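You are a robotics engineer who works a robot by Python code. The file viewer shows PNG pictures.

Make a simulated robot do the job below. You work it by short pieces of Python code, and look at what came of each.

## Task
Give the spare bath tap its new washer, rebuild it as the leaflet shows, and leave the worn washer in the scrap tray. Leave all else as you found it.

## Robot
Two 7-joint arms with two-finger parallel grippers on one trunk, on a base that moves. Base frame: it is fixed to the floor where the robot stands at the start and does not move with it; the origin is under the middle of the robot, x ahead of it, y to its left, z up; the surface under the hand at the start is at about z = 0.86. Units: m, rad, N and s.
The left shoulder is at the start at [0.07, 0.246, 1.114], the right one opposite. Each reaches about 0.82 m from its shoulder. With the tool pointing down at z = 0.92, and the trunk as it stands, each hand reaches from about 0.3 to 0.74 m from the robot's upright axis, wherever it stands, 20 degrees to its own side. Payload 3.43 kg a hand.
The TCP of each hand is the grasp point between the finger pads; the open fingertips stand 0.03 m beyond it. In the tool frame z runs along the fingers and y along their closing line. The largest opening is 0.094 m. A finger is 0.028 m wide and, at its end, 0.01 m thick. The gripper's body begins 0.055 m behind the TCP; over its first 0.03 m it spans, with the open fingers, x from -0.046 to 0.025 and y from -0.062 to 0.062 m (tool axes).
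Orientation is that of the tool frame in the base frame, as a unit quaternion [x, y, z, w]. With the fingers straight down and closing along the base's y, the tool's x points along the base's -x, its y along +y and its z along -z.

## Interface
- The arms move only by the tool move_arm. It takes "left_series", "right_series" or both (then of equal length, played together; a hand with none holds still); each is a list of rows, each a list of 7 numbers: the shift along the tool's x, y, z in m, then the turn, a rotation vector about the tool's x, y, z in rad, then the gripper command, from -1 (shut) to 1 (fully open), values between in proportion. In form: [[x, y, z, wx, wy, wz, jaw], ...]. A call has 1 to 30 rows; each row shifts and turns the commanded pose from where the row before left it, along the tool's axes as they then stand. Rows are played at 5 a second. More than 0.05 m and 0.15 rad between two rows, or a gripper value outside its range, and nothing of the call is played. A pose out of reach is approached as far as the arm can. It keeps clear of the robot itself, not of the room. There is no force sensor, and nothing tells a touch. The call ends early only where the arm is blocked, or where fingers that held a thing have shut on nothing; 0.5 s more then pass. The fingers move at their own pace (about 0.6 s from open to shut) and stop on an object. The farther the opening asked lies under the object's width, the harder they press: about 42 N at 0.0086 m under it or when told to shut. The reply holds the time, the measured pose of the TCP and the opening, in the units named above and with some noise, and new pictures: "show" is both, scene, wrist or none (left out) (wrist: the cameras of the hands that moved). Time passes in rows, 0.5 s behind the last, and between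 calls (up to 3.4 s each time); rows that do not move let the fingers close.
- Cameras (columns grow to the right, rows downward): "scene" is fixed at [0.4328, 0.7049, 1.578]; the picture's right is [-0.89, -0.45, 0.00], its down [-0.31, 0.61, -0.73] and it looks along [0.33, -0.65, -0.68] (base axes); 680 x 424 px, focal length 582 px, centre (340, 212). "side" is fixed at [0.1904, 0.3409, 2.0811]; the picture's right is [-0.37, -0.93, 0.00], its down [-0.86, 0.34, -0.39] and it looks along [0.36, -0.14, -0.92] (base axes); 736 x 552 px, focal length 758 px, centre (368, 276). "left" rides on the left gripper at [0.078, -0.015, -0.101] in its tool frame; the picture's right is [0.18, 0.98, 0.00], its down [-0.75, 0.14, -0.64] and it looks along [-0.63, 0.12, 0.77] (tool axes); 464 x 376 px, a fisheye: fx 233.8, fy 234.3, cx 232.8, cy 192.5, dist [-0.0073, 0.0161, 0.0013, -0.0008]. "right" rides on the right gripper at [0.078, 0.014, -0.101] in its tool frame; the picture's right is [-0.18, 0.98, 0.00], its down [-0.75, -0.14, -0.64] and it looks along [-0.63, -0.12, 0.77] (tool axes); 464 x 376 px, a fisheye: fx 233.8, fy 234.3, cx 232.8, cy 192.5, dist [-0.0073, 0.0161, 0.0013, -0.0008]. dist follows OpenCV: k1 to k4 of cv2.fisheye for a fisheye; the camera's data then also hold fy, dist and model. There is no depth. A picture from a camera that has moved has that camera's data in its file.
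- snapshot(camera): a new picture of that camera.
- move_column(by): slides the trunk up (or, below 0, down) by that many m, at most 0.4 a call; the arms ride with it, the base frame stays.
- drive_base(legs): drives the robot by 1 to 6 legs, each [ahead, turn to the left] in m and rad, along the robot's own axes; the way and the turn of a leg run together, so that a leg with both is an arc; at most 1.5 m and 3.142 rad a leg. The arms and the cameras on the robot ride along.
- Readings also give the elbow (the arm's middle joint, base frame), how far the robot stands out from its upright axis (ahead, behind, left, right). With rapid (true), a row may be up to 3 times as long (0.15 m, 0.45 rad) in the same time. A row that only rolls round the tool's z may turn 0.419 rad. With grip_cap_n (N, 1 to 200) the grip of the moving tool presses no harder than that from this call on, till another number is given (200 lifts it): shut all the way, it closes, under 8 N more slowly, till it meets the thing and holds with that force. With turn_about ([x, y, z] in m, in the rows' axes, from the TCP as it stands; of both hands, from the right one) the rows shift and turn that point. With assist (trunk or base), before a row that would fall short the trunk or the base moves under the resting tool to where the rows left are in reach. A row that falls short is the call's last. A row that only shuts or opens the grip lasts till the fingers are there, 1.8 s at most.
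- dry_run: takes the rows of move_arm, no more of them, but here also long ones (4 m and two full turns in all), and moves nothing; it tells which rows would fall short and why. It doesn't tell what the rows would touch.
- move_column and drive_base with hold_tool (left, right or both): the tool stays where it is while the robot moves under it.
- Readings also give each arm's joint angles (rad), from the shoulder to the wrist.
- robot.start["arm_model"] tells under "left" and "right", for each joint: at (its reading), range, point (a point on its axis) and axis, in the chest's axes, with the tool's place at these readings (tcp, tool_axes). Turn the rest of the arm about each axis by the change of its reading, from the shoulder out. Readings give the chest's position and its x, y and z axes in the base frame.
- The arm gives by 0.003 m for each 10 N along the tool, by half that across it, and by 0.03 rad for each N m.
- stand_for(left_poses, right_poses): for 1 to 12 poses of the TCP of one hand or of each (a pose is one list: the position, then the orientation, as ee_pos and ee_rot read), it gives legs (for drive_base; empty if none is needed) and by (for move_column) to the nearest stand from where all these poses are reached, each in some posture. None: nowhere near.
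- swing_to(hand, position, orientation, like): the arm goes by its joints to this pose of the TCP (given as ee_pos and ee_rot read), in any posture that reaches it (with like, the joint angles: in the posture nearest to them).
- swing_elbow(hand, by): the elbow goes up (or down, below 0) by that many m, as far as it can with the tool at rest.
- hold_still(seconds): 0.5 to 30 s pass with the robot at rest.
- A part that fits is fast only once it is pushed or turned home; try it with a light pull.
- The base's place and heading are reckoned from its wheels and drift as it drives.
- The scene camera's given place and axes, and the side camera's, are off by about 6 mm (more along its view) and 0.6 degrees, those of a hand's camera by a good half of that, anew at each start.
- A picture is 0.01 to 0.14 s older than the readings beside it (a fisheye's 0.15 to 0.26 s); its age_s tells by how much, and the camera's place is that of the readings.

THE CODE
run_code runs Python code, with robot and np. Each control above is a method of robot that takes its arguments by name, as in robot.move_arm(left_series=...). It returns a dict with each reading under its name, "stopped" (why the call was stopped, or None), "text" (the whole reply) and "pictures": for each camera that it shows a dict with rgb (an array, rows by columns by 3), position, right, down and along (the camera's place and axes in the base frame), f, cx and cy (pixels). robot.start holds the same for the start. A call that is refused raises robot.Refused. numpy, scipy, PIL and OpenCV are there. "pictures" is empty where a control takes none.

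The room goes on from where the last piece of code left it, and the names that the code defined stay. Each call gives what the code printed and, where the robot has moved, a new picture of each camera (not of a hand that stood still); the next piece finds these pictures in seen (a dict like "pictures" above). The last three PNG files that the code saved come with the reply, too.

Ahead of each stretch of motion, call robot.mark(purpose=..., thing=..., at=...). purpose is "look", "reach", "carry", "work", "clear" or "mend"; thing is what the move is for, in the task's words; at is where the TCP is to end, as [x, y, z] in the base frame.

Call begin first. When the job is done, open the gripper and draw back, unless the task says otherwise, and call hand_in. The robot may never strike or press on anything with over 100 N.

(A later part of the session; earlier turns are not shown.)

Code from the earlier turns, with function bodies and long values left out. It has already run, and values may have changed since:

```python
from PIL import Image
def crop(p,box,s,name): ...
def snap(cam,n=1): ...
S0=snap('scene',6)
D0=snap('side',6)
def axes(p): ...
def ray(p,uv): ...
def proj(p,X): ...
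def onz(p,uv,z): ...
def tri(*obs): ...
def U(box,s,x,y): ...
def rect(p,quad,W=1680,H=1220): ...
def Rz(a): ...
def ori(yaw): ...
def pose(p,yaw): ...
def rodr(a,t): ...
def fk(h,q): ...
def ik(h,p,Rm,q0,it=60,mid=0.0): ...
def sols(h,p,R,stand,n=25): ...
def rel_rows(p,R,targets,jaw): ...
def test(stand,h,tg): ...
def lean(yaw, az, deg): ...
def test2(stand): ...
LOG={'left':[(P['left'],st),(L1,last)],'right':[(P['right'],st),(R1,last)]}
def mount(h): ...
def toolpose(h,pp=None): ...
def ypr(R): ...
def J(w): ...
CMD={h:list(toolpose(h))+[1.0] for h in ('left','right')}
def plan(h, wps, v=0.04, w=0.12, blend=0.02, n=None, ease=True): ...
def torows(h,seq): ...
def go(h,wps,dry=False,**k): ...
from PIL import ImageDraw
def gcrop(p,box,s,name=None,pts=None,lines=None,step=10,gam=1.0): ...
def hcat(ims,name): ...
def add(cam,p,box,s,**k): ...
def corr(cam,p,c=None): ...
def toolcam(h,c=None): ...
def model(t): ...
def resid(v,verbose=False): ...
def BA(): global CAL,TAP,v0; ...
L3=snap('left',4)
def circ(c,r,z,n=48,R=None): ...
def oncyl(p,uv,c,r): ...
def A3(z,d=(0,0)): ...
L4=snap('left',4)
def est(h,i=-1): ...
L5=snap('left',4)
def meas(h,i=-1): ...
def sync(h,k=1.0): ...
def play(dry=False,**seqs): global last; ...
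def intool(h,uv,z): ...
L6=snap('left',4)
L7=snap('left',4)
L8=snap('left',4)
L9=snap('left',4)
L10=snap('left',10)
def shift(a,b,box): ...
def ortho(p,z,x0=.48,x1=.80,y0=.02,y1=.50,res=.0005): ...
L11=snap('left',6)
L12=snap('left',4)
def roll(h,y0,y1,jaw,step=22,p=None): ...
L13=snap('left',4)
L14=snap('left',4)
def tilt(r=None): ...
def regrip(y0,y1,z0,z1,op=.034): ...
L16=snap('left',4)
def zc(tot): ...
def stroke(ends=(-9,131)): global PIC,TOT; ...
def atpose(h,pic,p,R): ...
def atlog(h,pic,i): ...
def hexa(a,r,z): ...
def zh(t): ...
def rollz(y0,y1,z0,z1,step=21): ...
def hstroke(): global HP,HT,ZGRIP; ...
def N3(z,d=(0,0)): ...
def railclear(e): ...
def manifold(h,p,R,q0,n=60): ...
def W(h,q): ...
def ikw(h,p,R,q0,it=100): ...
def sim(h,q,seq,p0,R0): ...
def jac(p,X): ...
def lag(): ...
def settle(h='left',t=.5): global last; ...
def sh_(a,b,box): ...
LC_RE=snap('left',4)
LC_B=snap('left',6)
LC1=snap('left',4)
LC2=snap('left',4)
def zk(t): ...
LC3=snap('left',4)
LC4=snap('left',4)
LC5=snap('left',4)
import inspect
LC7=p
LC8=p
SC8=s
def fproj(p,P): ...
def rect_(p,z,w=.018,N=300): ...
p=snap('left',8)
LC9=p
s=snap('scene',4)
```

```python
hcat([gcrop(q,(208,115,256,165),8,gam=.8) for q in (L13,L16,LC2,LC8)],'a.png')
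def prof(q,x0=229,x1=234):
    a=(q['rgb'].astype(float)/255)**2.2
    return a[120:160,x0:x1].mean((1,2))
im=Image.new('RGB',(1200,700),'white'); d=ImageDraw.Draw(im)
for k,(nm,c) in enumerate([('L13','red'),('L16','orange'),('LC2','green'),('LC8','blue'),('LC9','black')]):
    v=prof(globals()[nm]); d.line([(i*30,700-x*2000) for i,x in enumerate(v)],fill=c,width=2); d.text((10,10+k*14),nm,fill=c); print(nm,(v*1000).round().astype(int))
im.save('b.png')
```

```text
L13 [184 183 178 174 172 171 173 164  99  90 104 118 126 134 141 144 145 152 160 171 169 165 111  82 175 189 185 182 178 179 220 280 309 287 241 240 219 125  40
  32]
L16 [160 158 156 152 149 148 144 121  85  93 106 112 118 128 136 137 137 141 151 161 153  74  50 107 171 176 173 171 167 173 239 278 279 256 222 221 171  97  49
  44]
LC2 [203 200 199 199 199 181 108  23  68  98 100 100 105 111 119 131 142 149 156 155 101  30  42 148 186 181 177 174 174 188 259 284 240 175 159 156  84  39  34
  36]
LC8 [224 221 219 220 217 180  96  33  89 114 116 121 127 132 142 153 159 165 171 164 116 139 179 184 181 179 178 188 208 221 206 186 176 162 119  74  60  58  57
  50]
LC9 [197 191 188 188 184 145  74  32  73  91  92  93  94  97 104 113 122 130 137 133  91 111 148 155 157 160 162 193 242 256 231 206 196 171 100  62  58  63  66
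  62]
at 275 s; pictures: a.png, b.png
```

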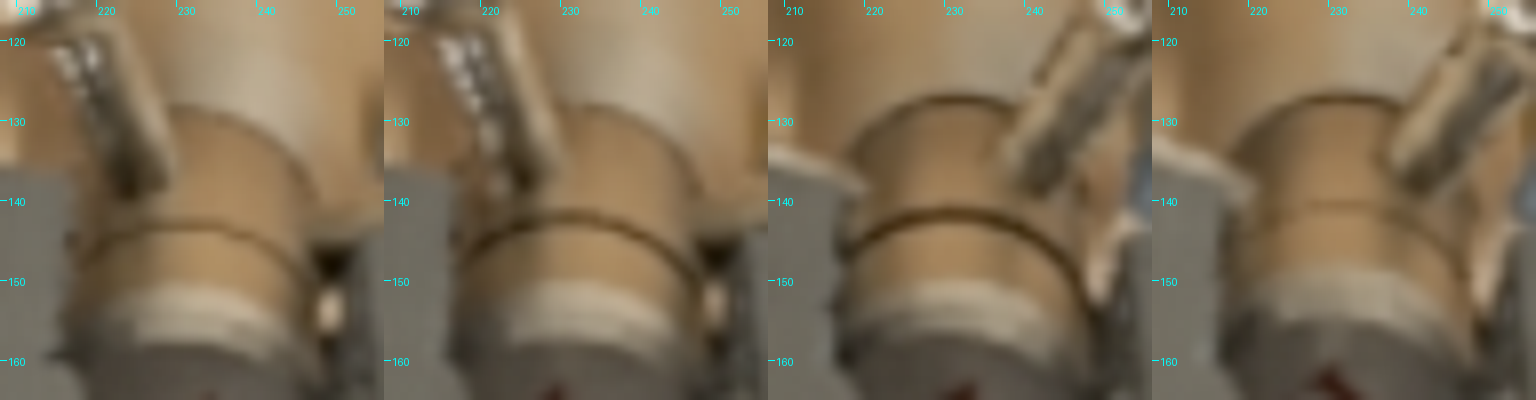

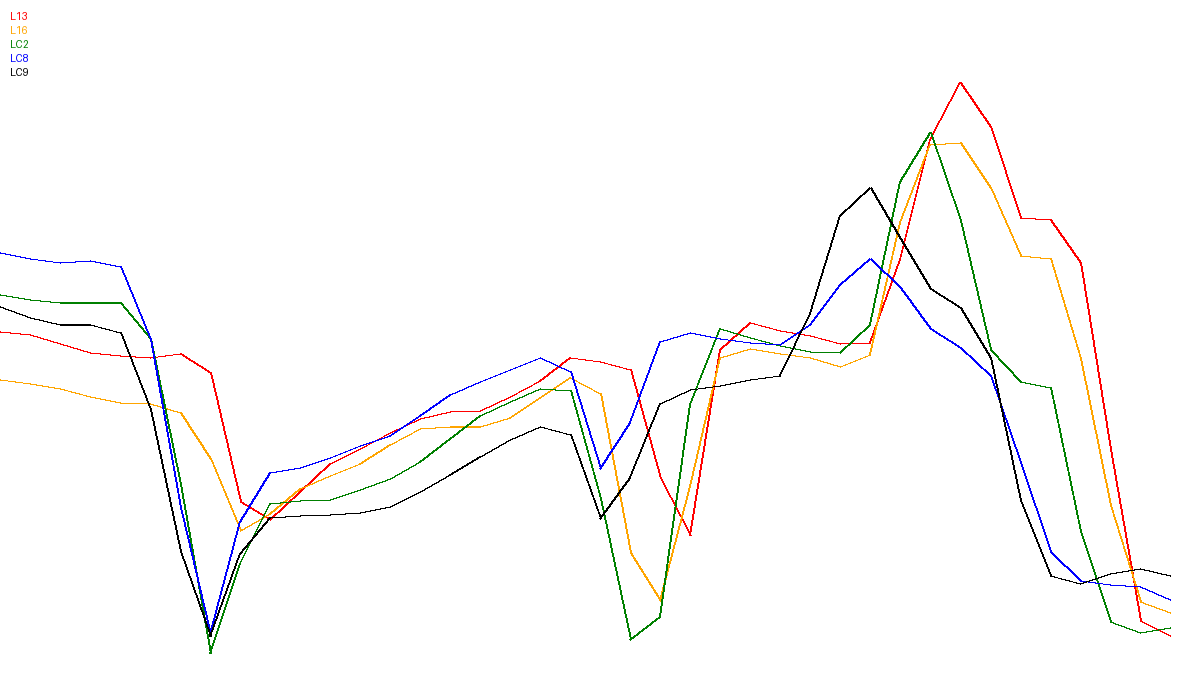

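```python
seq=roll('left',-181,-216,-1.0,step=10)
r=robot.dry_run(left_series=torows('left',seq)); print(r['text'])
if 'every row is in reach' in r['text']:
    robot.mark(purpose='work',thing='index cap of the tap',at=list(A3(1.0283)))
    play(left=seq)
    p=snap('left',8); LC10=p
    s=snap('scene',4); SC10=s
    hcat([rect_(q,1.012,w=.013,N=450) for q in (LC9,LC10)]+[gcrop(s,(325,235,405,315),6,pts=[(341.4,264.3),(374,260),(381,285),(347,289.7)])],'a.png')
    print(lag(),tilt(),(prof(p)*1000).round().astype(int))
```

```text
every row is in reach
left # 107 n 5 at [0.6317 0.2456 1.0307] err mm [0.6 0.  2.4] fk [ 1.  -0.   3.7] ypr [144.21  -0.07   0.15] gap 0.0206 
    q [1.613, 0.314, 1.506, 1.377, -0.937, -1.852, -2.293] elb [0.4  0.49 1.23] trunk [-0.806, 0.034]
0.21 1.5 [220 214 213 211 201 157  97  71 100 110 108 101  93  87  83  94 110 121 125 125 112 125 144 149 154 155 161 243 375 413 507 668 766 690 463 352 324 322 330
 340]
at 276 s; pictures: scene, left, side, a.png
```

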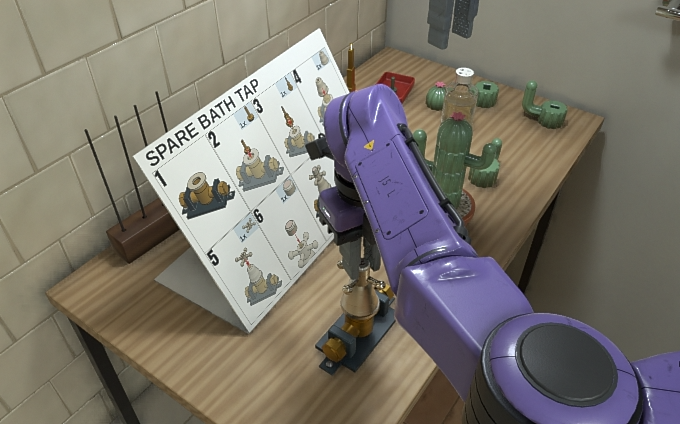

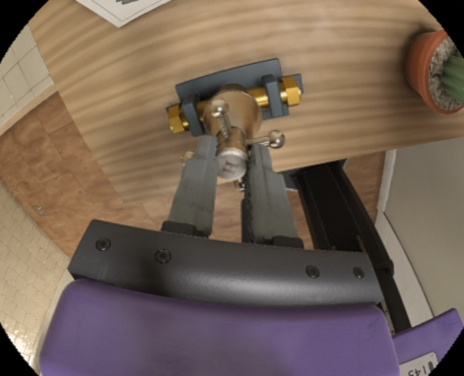

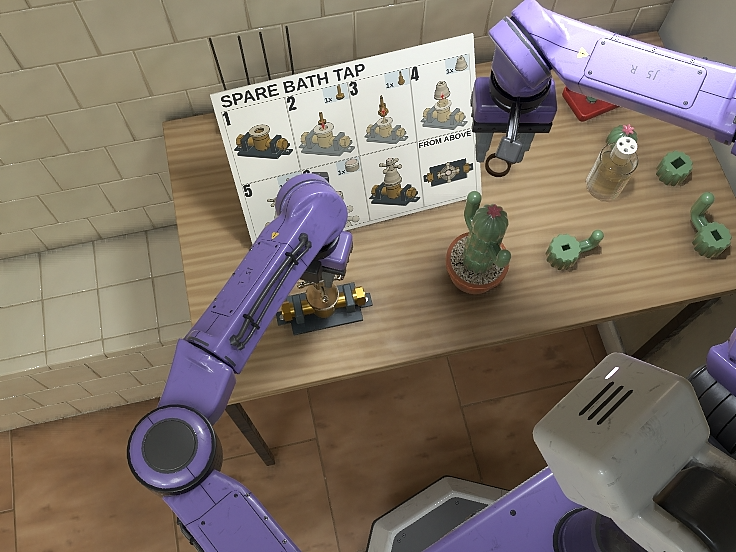

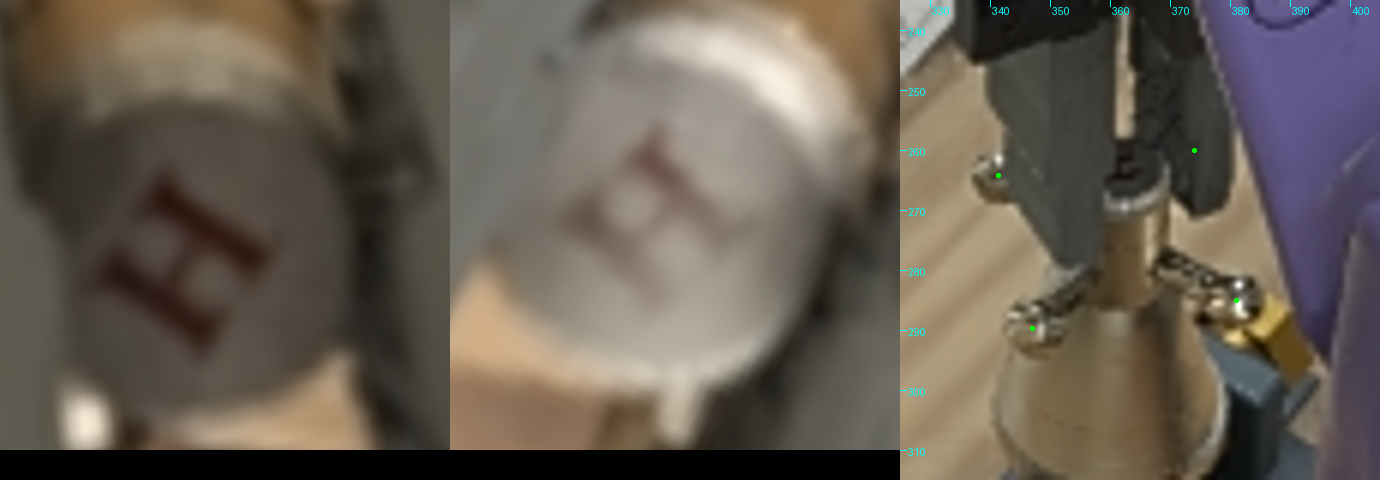

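```python
robot.mark(purpose='work',thing='index cap of the tap',at=list(A3(1.0318)))
play(left=[(A3(1.0318),ori(-216),-1.0)])
p=snap('left',8); LC11=p
s=snap('scene',8); SC11=s
hcat([rect_(q,1.012,w=.013,N=450) for q in (LC10,LC11)]+[gcrop(s,(325,235,405,315),6,pts=[(341.4,264.3),(374,260),(381,285),(347,289.7)])],'a.png')
print(lag(),tilt(),(prof(p)*1000).round().astype(int))
print(shift(SC10,SC11,(358,264,368,274)),shift(SC10,SC11,(340,283,353,296)))
hcat([rect_(q,0.992,w=.04,N=600) for q in (LC9,LC11)],'b.png')
```

```text
left # 108 n 1 at [0.6314 0.2457 1.0309] err mm [ 0.3  0.1 -0.9] fk [0.2 0.2 0.6] ypr [144.13  -0.05   0.1 ] gap 0.0205 
    q [1.614, 0.318, 1.506, 1.382, -0.935, -1.85, -2.293] elb [0.4  0.49 1.23] trunk [-0.806, 0.034]
0.13 10.5 [212 213 214 211 204 174 109  60  90 103 103  99  93  84  74  82 104 124 131 130 118 128 142 146 149 150 156 239 376 418 463 624 740 720 621 495 428 408 415
 418]
(array([-0.036 ,  0.0375]), 0.999) (array([ 0.0217, -0.0213]), 0.998)
at 277 s; pictures: scene, side, a.png, b.png
```

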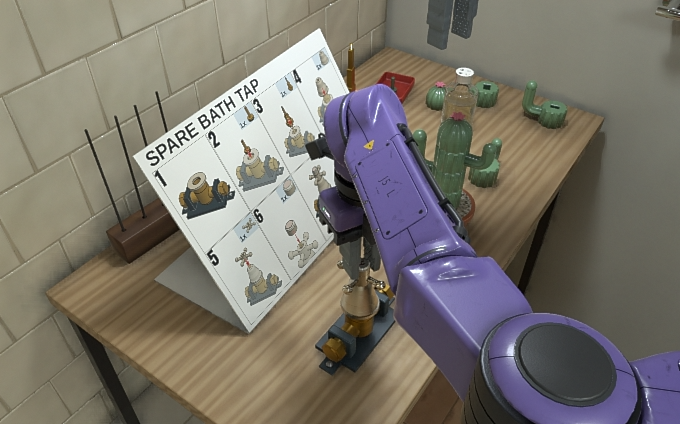

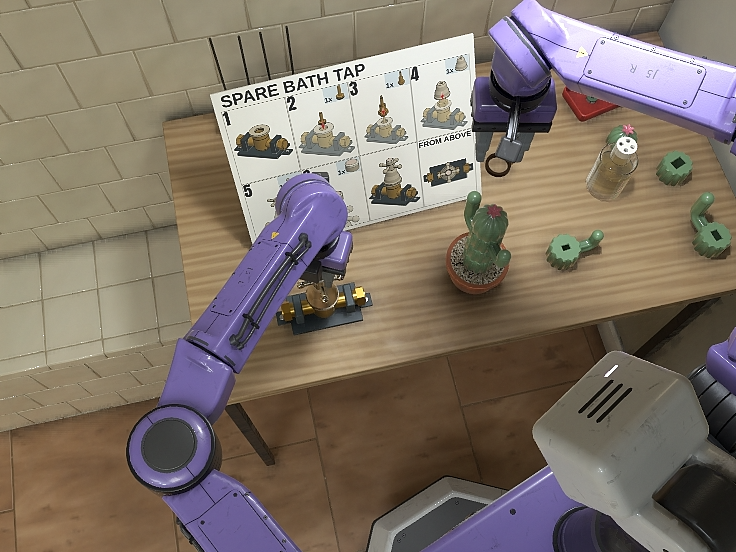

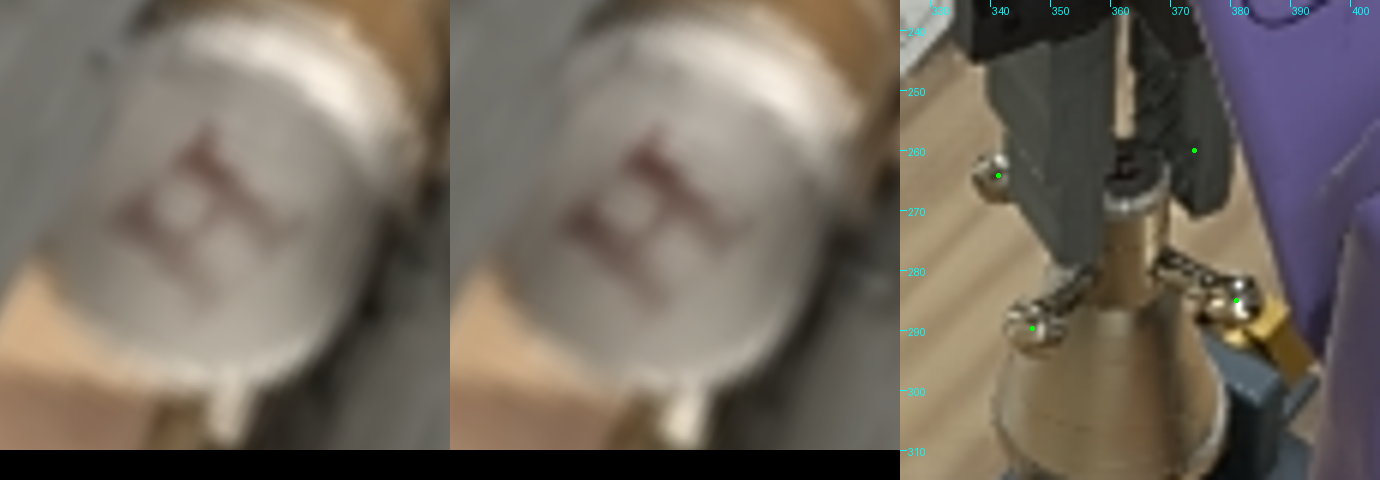

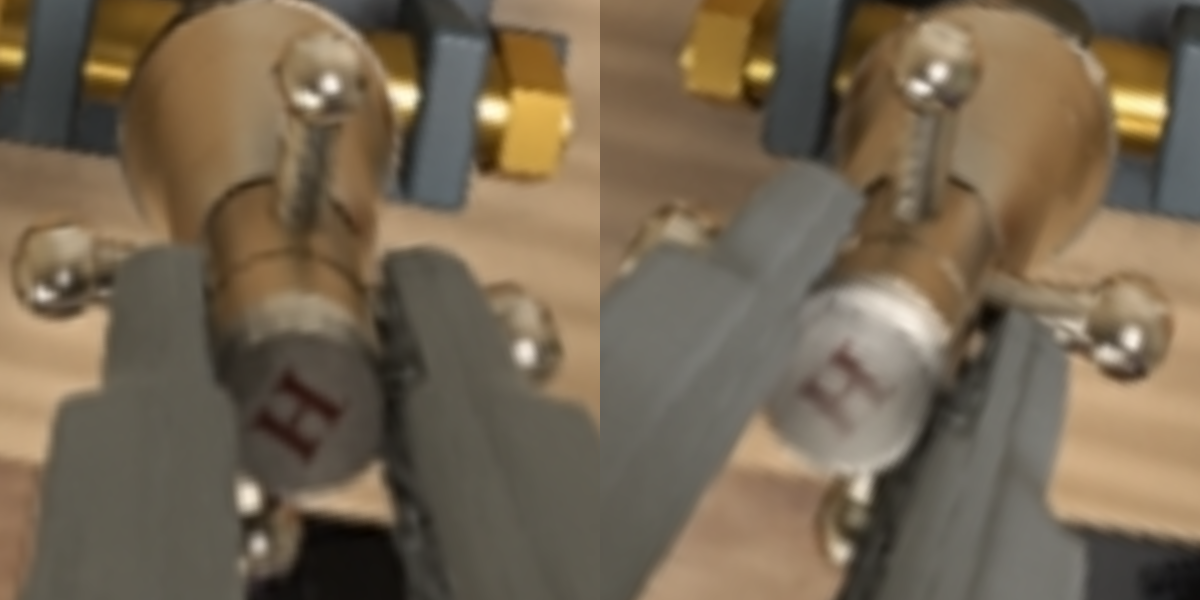

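```python
seq=roll('left',-216,-238,-1.0,step=10,p=A3(1.0290))
r=robot.dry_run(left_series=torows('left',seq)); print(r['text'])
if 'every row is in reach' in r['text']:
    robot.mark(purpose='work',thing='index cap of the tap',at=list(A3(1.0290)))
    play(left=seq)
    p=snap('left',8); LC12=p
    s=snap('scene',8); SC12=s
    hcat([rect_(q,1.012,w=.013,N=450) for q in (LC11,LC12)]+[gcrop(s,(325,235,405,315),6,pts=[(341.4,264.3),(374,260),(381,285),(347,289.7)])],'a.png')
    print(lag(),tilt(),shift(SC11,SC12,(340,283,353,296)))
```

```text
every row is in reach
left # 109 n 4 at [0.6317 0.2454 1.0305] err mm [ 0.6 -0.2  1.5] fk [ 1.  -0.9  2.8] ypr [122.36   0.07  -0.05] gap 0.0207 
    q [1.562, 0.314, 1.574, 1.374, -0.962, -1.909, -2.648] elb [0.4  0.49 1.22] trunk [-0.806, 0.034]
0.36 2.0 (array([-0.289 ,  0.2695]), 0.95)
at 278 s; pictures: scene, left, side, a.png
```

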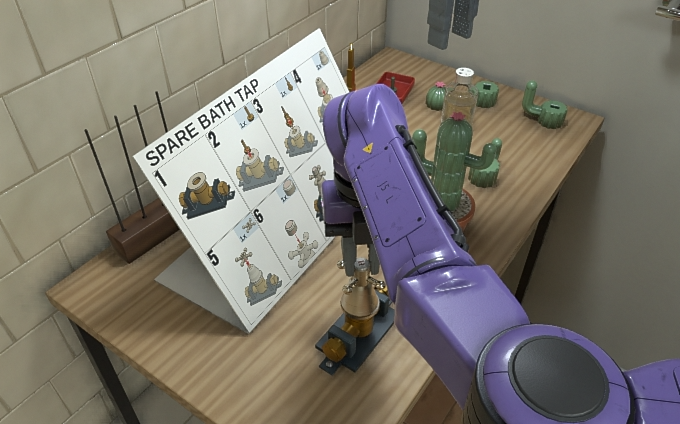

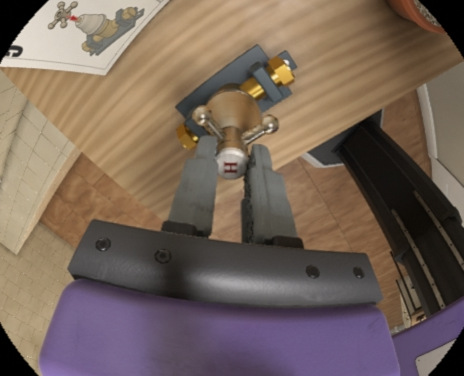

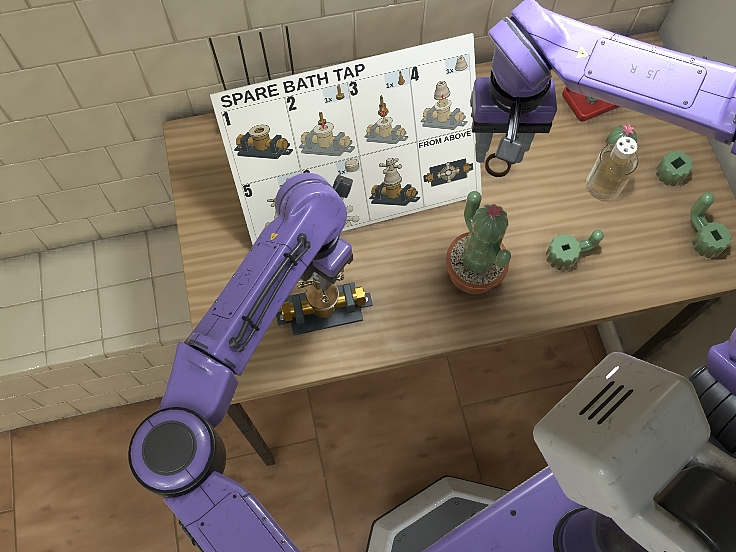

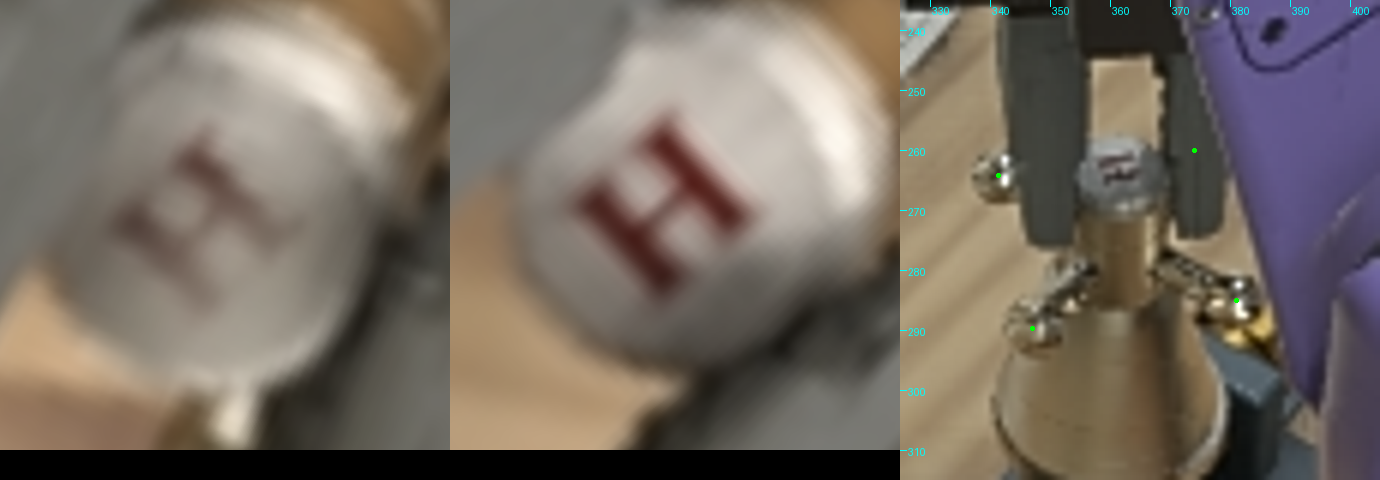

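```python
z=1.0300
pre=[(A3(z),ori(-238),J(.036)),(A3(z),ori(-238),J(.040)),(A3(z+.001),ori(-238),J(.044))]
old=CMD['left']; CMD['left']=list(pre[-1])
END=np.array([0.52,0.41,1.17])
seq=pre+plan('left',[(A3(1.10),ori(-238),J(.07)),(END,ori(-205),1.0)],v=.04,blend=.015)
CMD['left']=old
rs=[(CMD['right'][0],CMD['right'][1],float(j)) for j in np.linspace(CMD['right'][2],1,8)[1:]]
r=robot.dry_run(left_series=torows('left',seq)); print(len(seq),r['text'])
if 'every row is in reach' in r['text']:
    robot.mark(purpose='clear',thing='spare bath tap',at=list(END))
    play(left=seq,right=rs)
    SF=snap('scene',8); DF=snap('side',8)
    hcat([gcrop(S0,(305,240,415,385),6),gcrop(SF,(305,240,415,385),6)],'a.png')
    hcat([gcrop(D0,(270,255,385,345),6),gcrop(DF,(270,255,385,345),6)],'b.png')
    hcat([Image.fromarray(D0['rgb']),Image.fromarray(DF['rgb'])],'c.png')
```

```text
12 every row is in reach
left # 110 n 12 at [0.5193 0.4108 1.1705] err mm [-0.7  0.8  0.5] fk [ 0.   0.9 -0.8] ypr [155.03  -0.21   0.07] gap 0.0927 
    q [1.976, 0.951, 1.484, 1.89, -0.532, -2.14, -2.061] elb [0.26 0.62 1.3 ] trunk [-0.806, 0.034]
right # 19 n 12 at [ 0.6307 -0.019   1.2303] err mm [0.7 1.  0.3] fk [-0.   0.6 -0.5] ypr [-22.11   0.21  -0.08] gap 0.0938 
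    q [2.758, 0.48, 0.489, 1.646, 2.046, 1.655, -2.602] elb [ 0.36 -0.21  1.46] trunk [-0.806, 0.034]
at 281 s; pictures: scene, right, left, side, a.png, b.png, c.png
```

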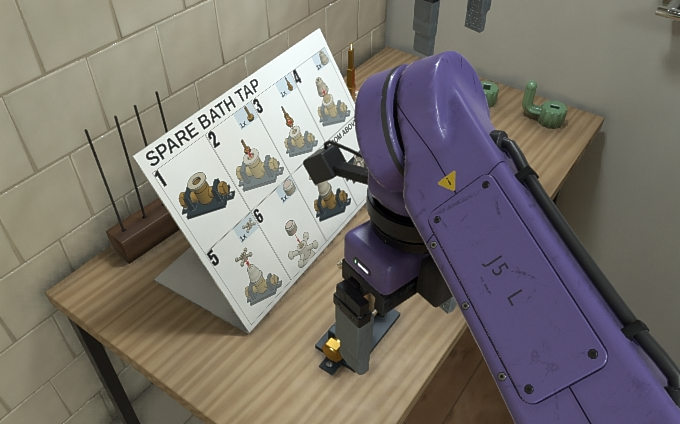

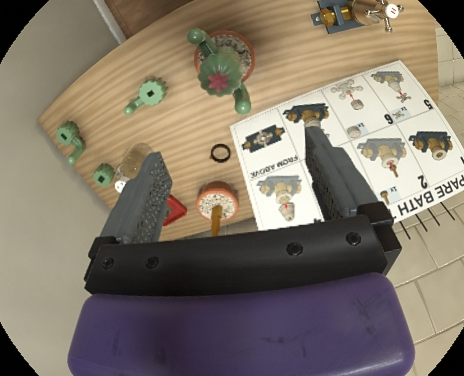

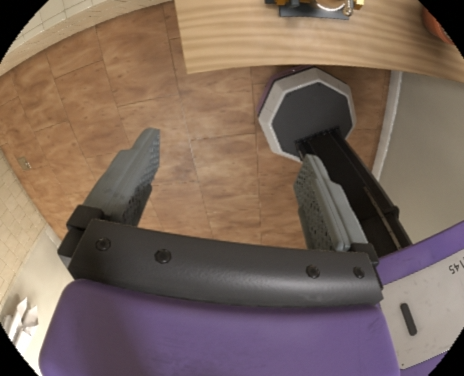

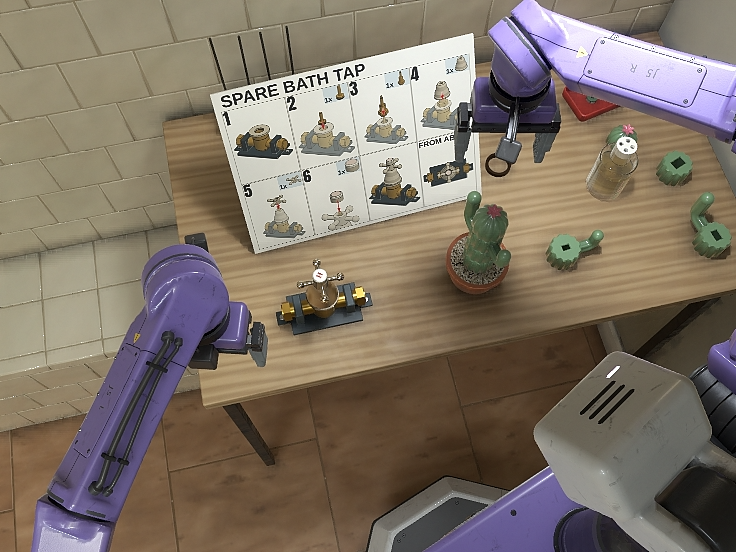

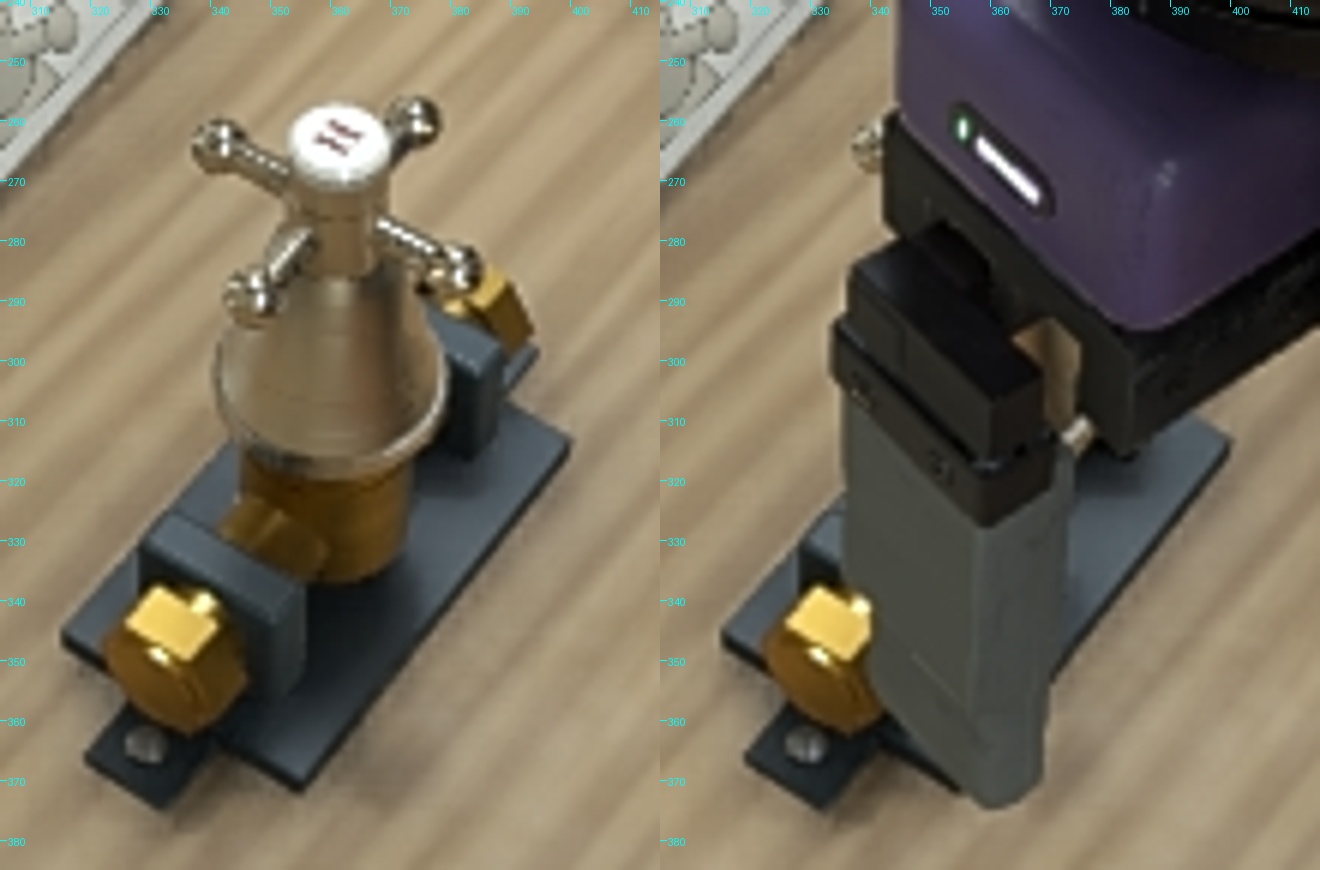

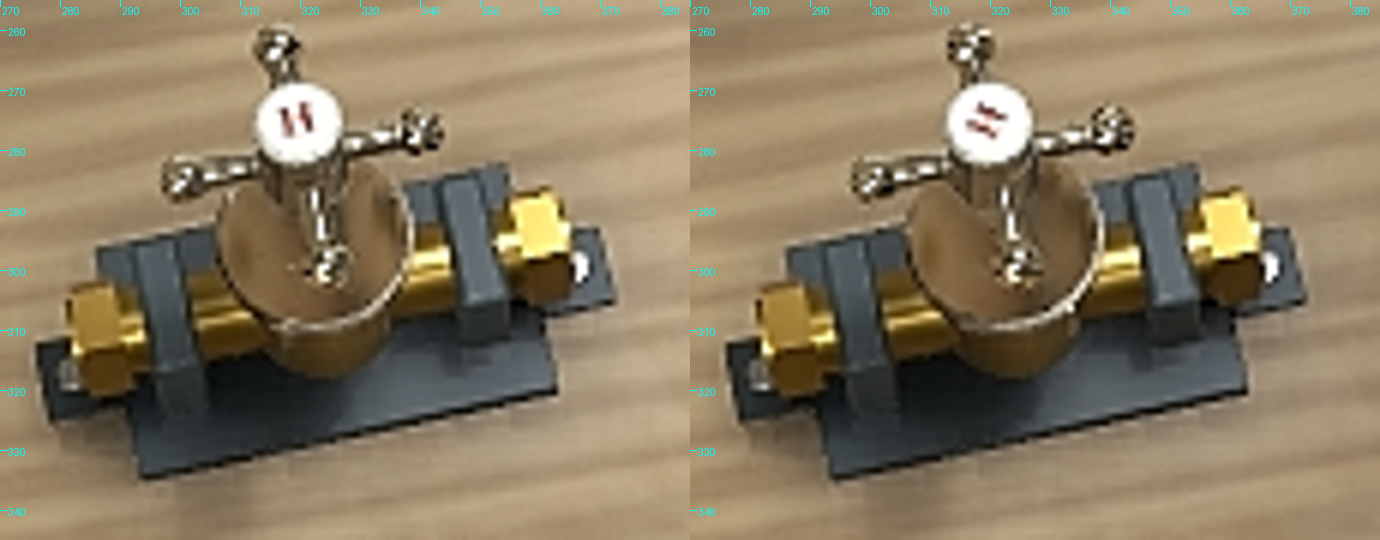

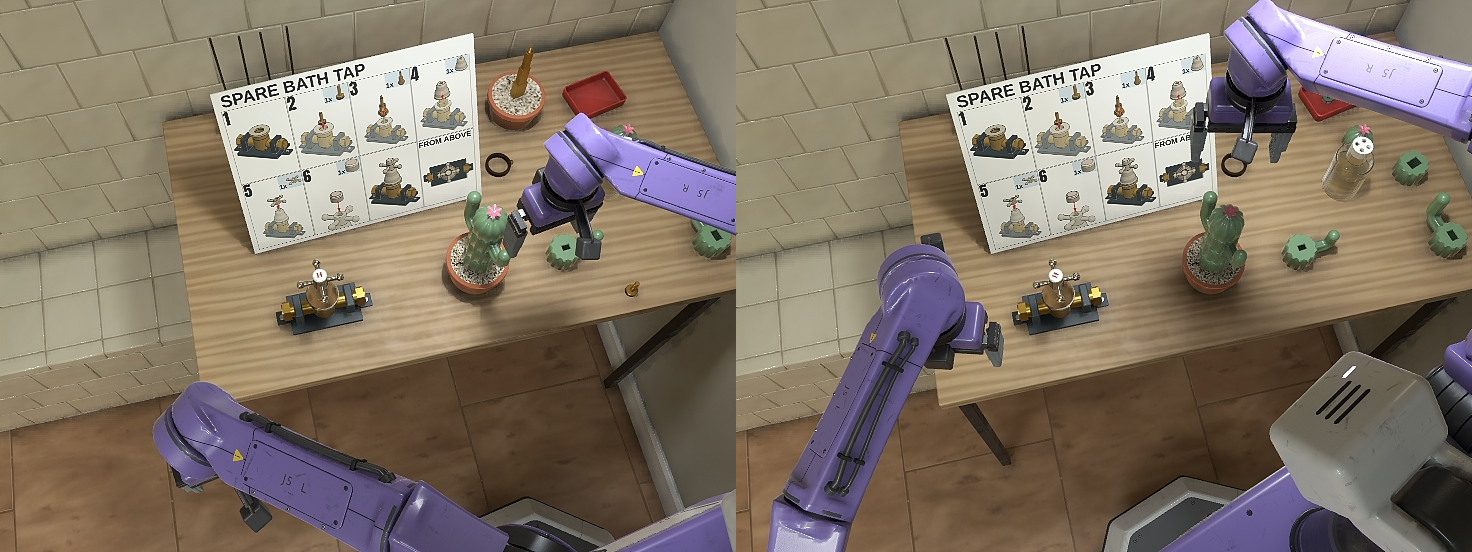

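```python
RF=snap('right',8)
hcat([gcrop(D0,(300,135,485,240),5),gcrop(RF,(235,110,300,160),8)],'a.png')
hcat([gcrop(S0,(340,35,590,200),3),gcrop(SC12,(340,35,590,200),3)],'b.png')
hcat([gcrop(SC8,(370,62,420,108),12),gcrop(DF,(555,75,630,128),10)],'c.png')
print(shift(D0,DF,(310,266,330,272)),shift(D0,DF,(310,279,330,285)),shift(D0,DF,(308,302,336,314)))
```

```text
(array([ 0.0457, -0.1056]), 0.988) (array([ 0.1824, -0.011 ]), 0.991) (array([ 0.1545, -0.1201]), 0.943)
at 281 s; pictures: a.png, b.png, c.png
```

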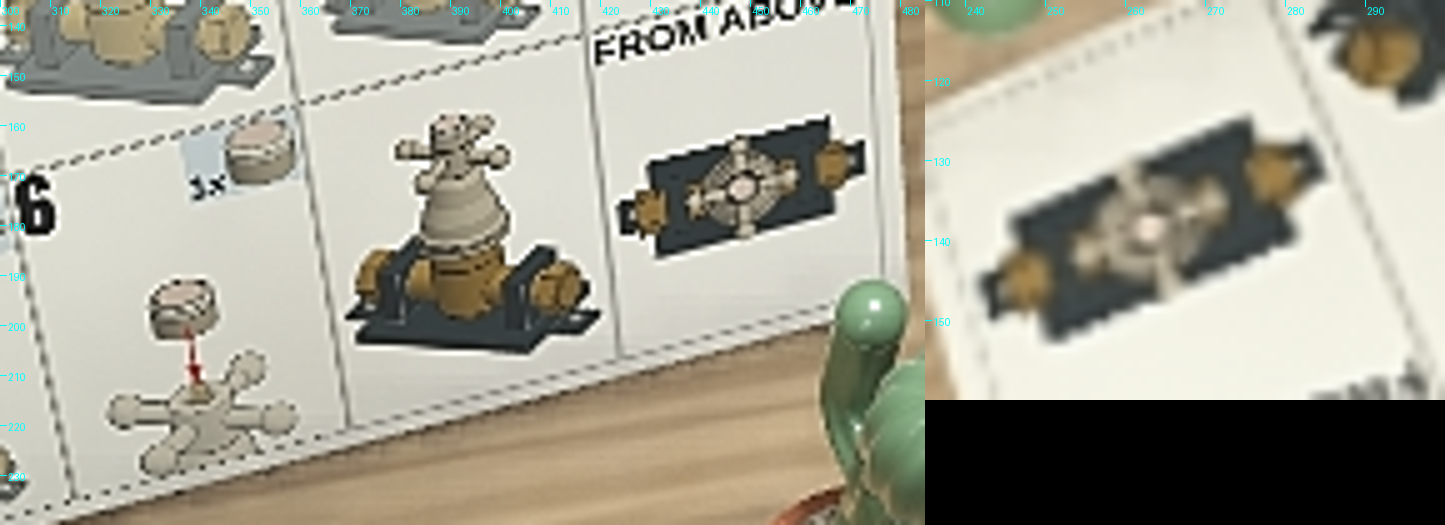

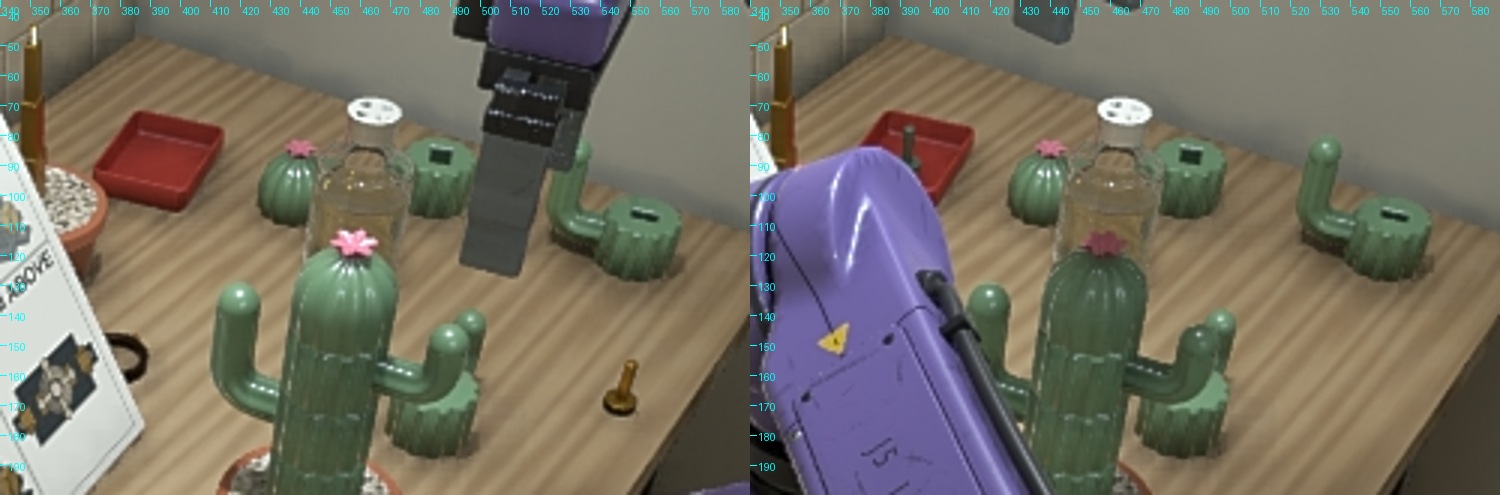

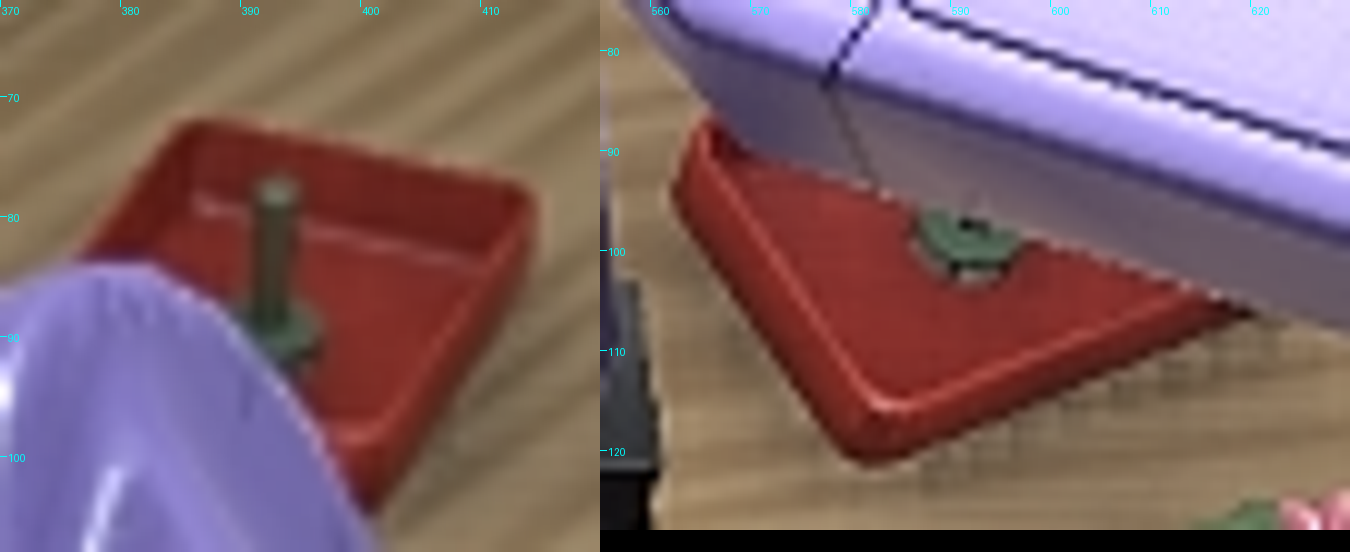

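Request:
hand_in()

```text
Handed in.
```

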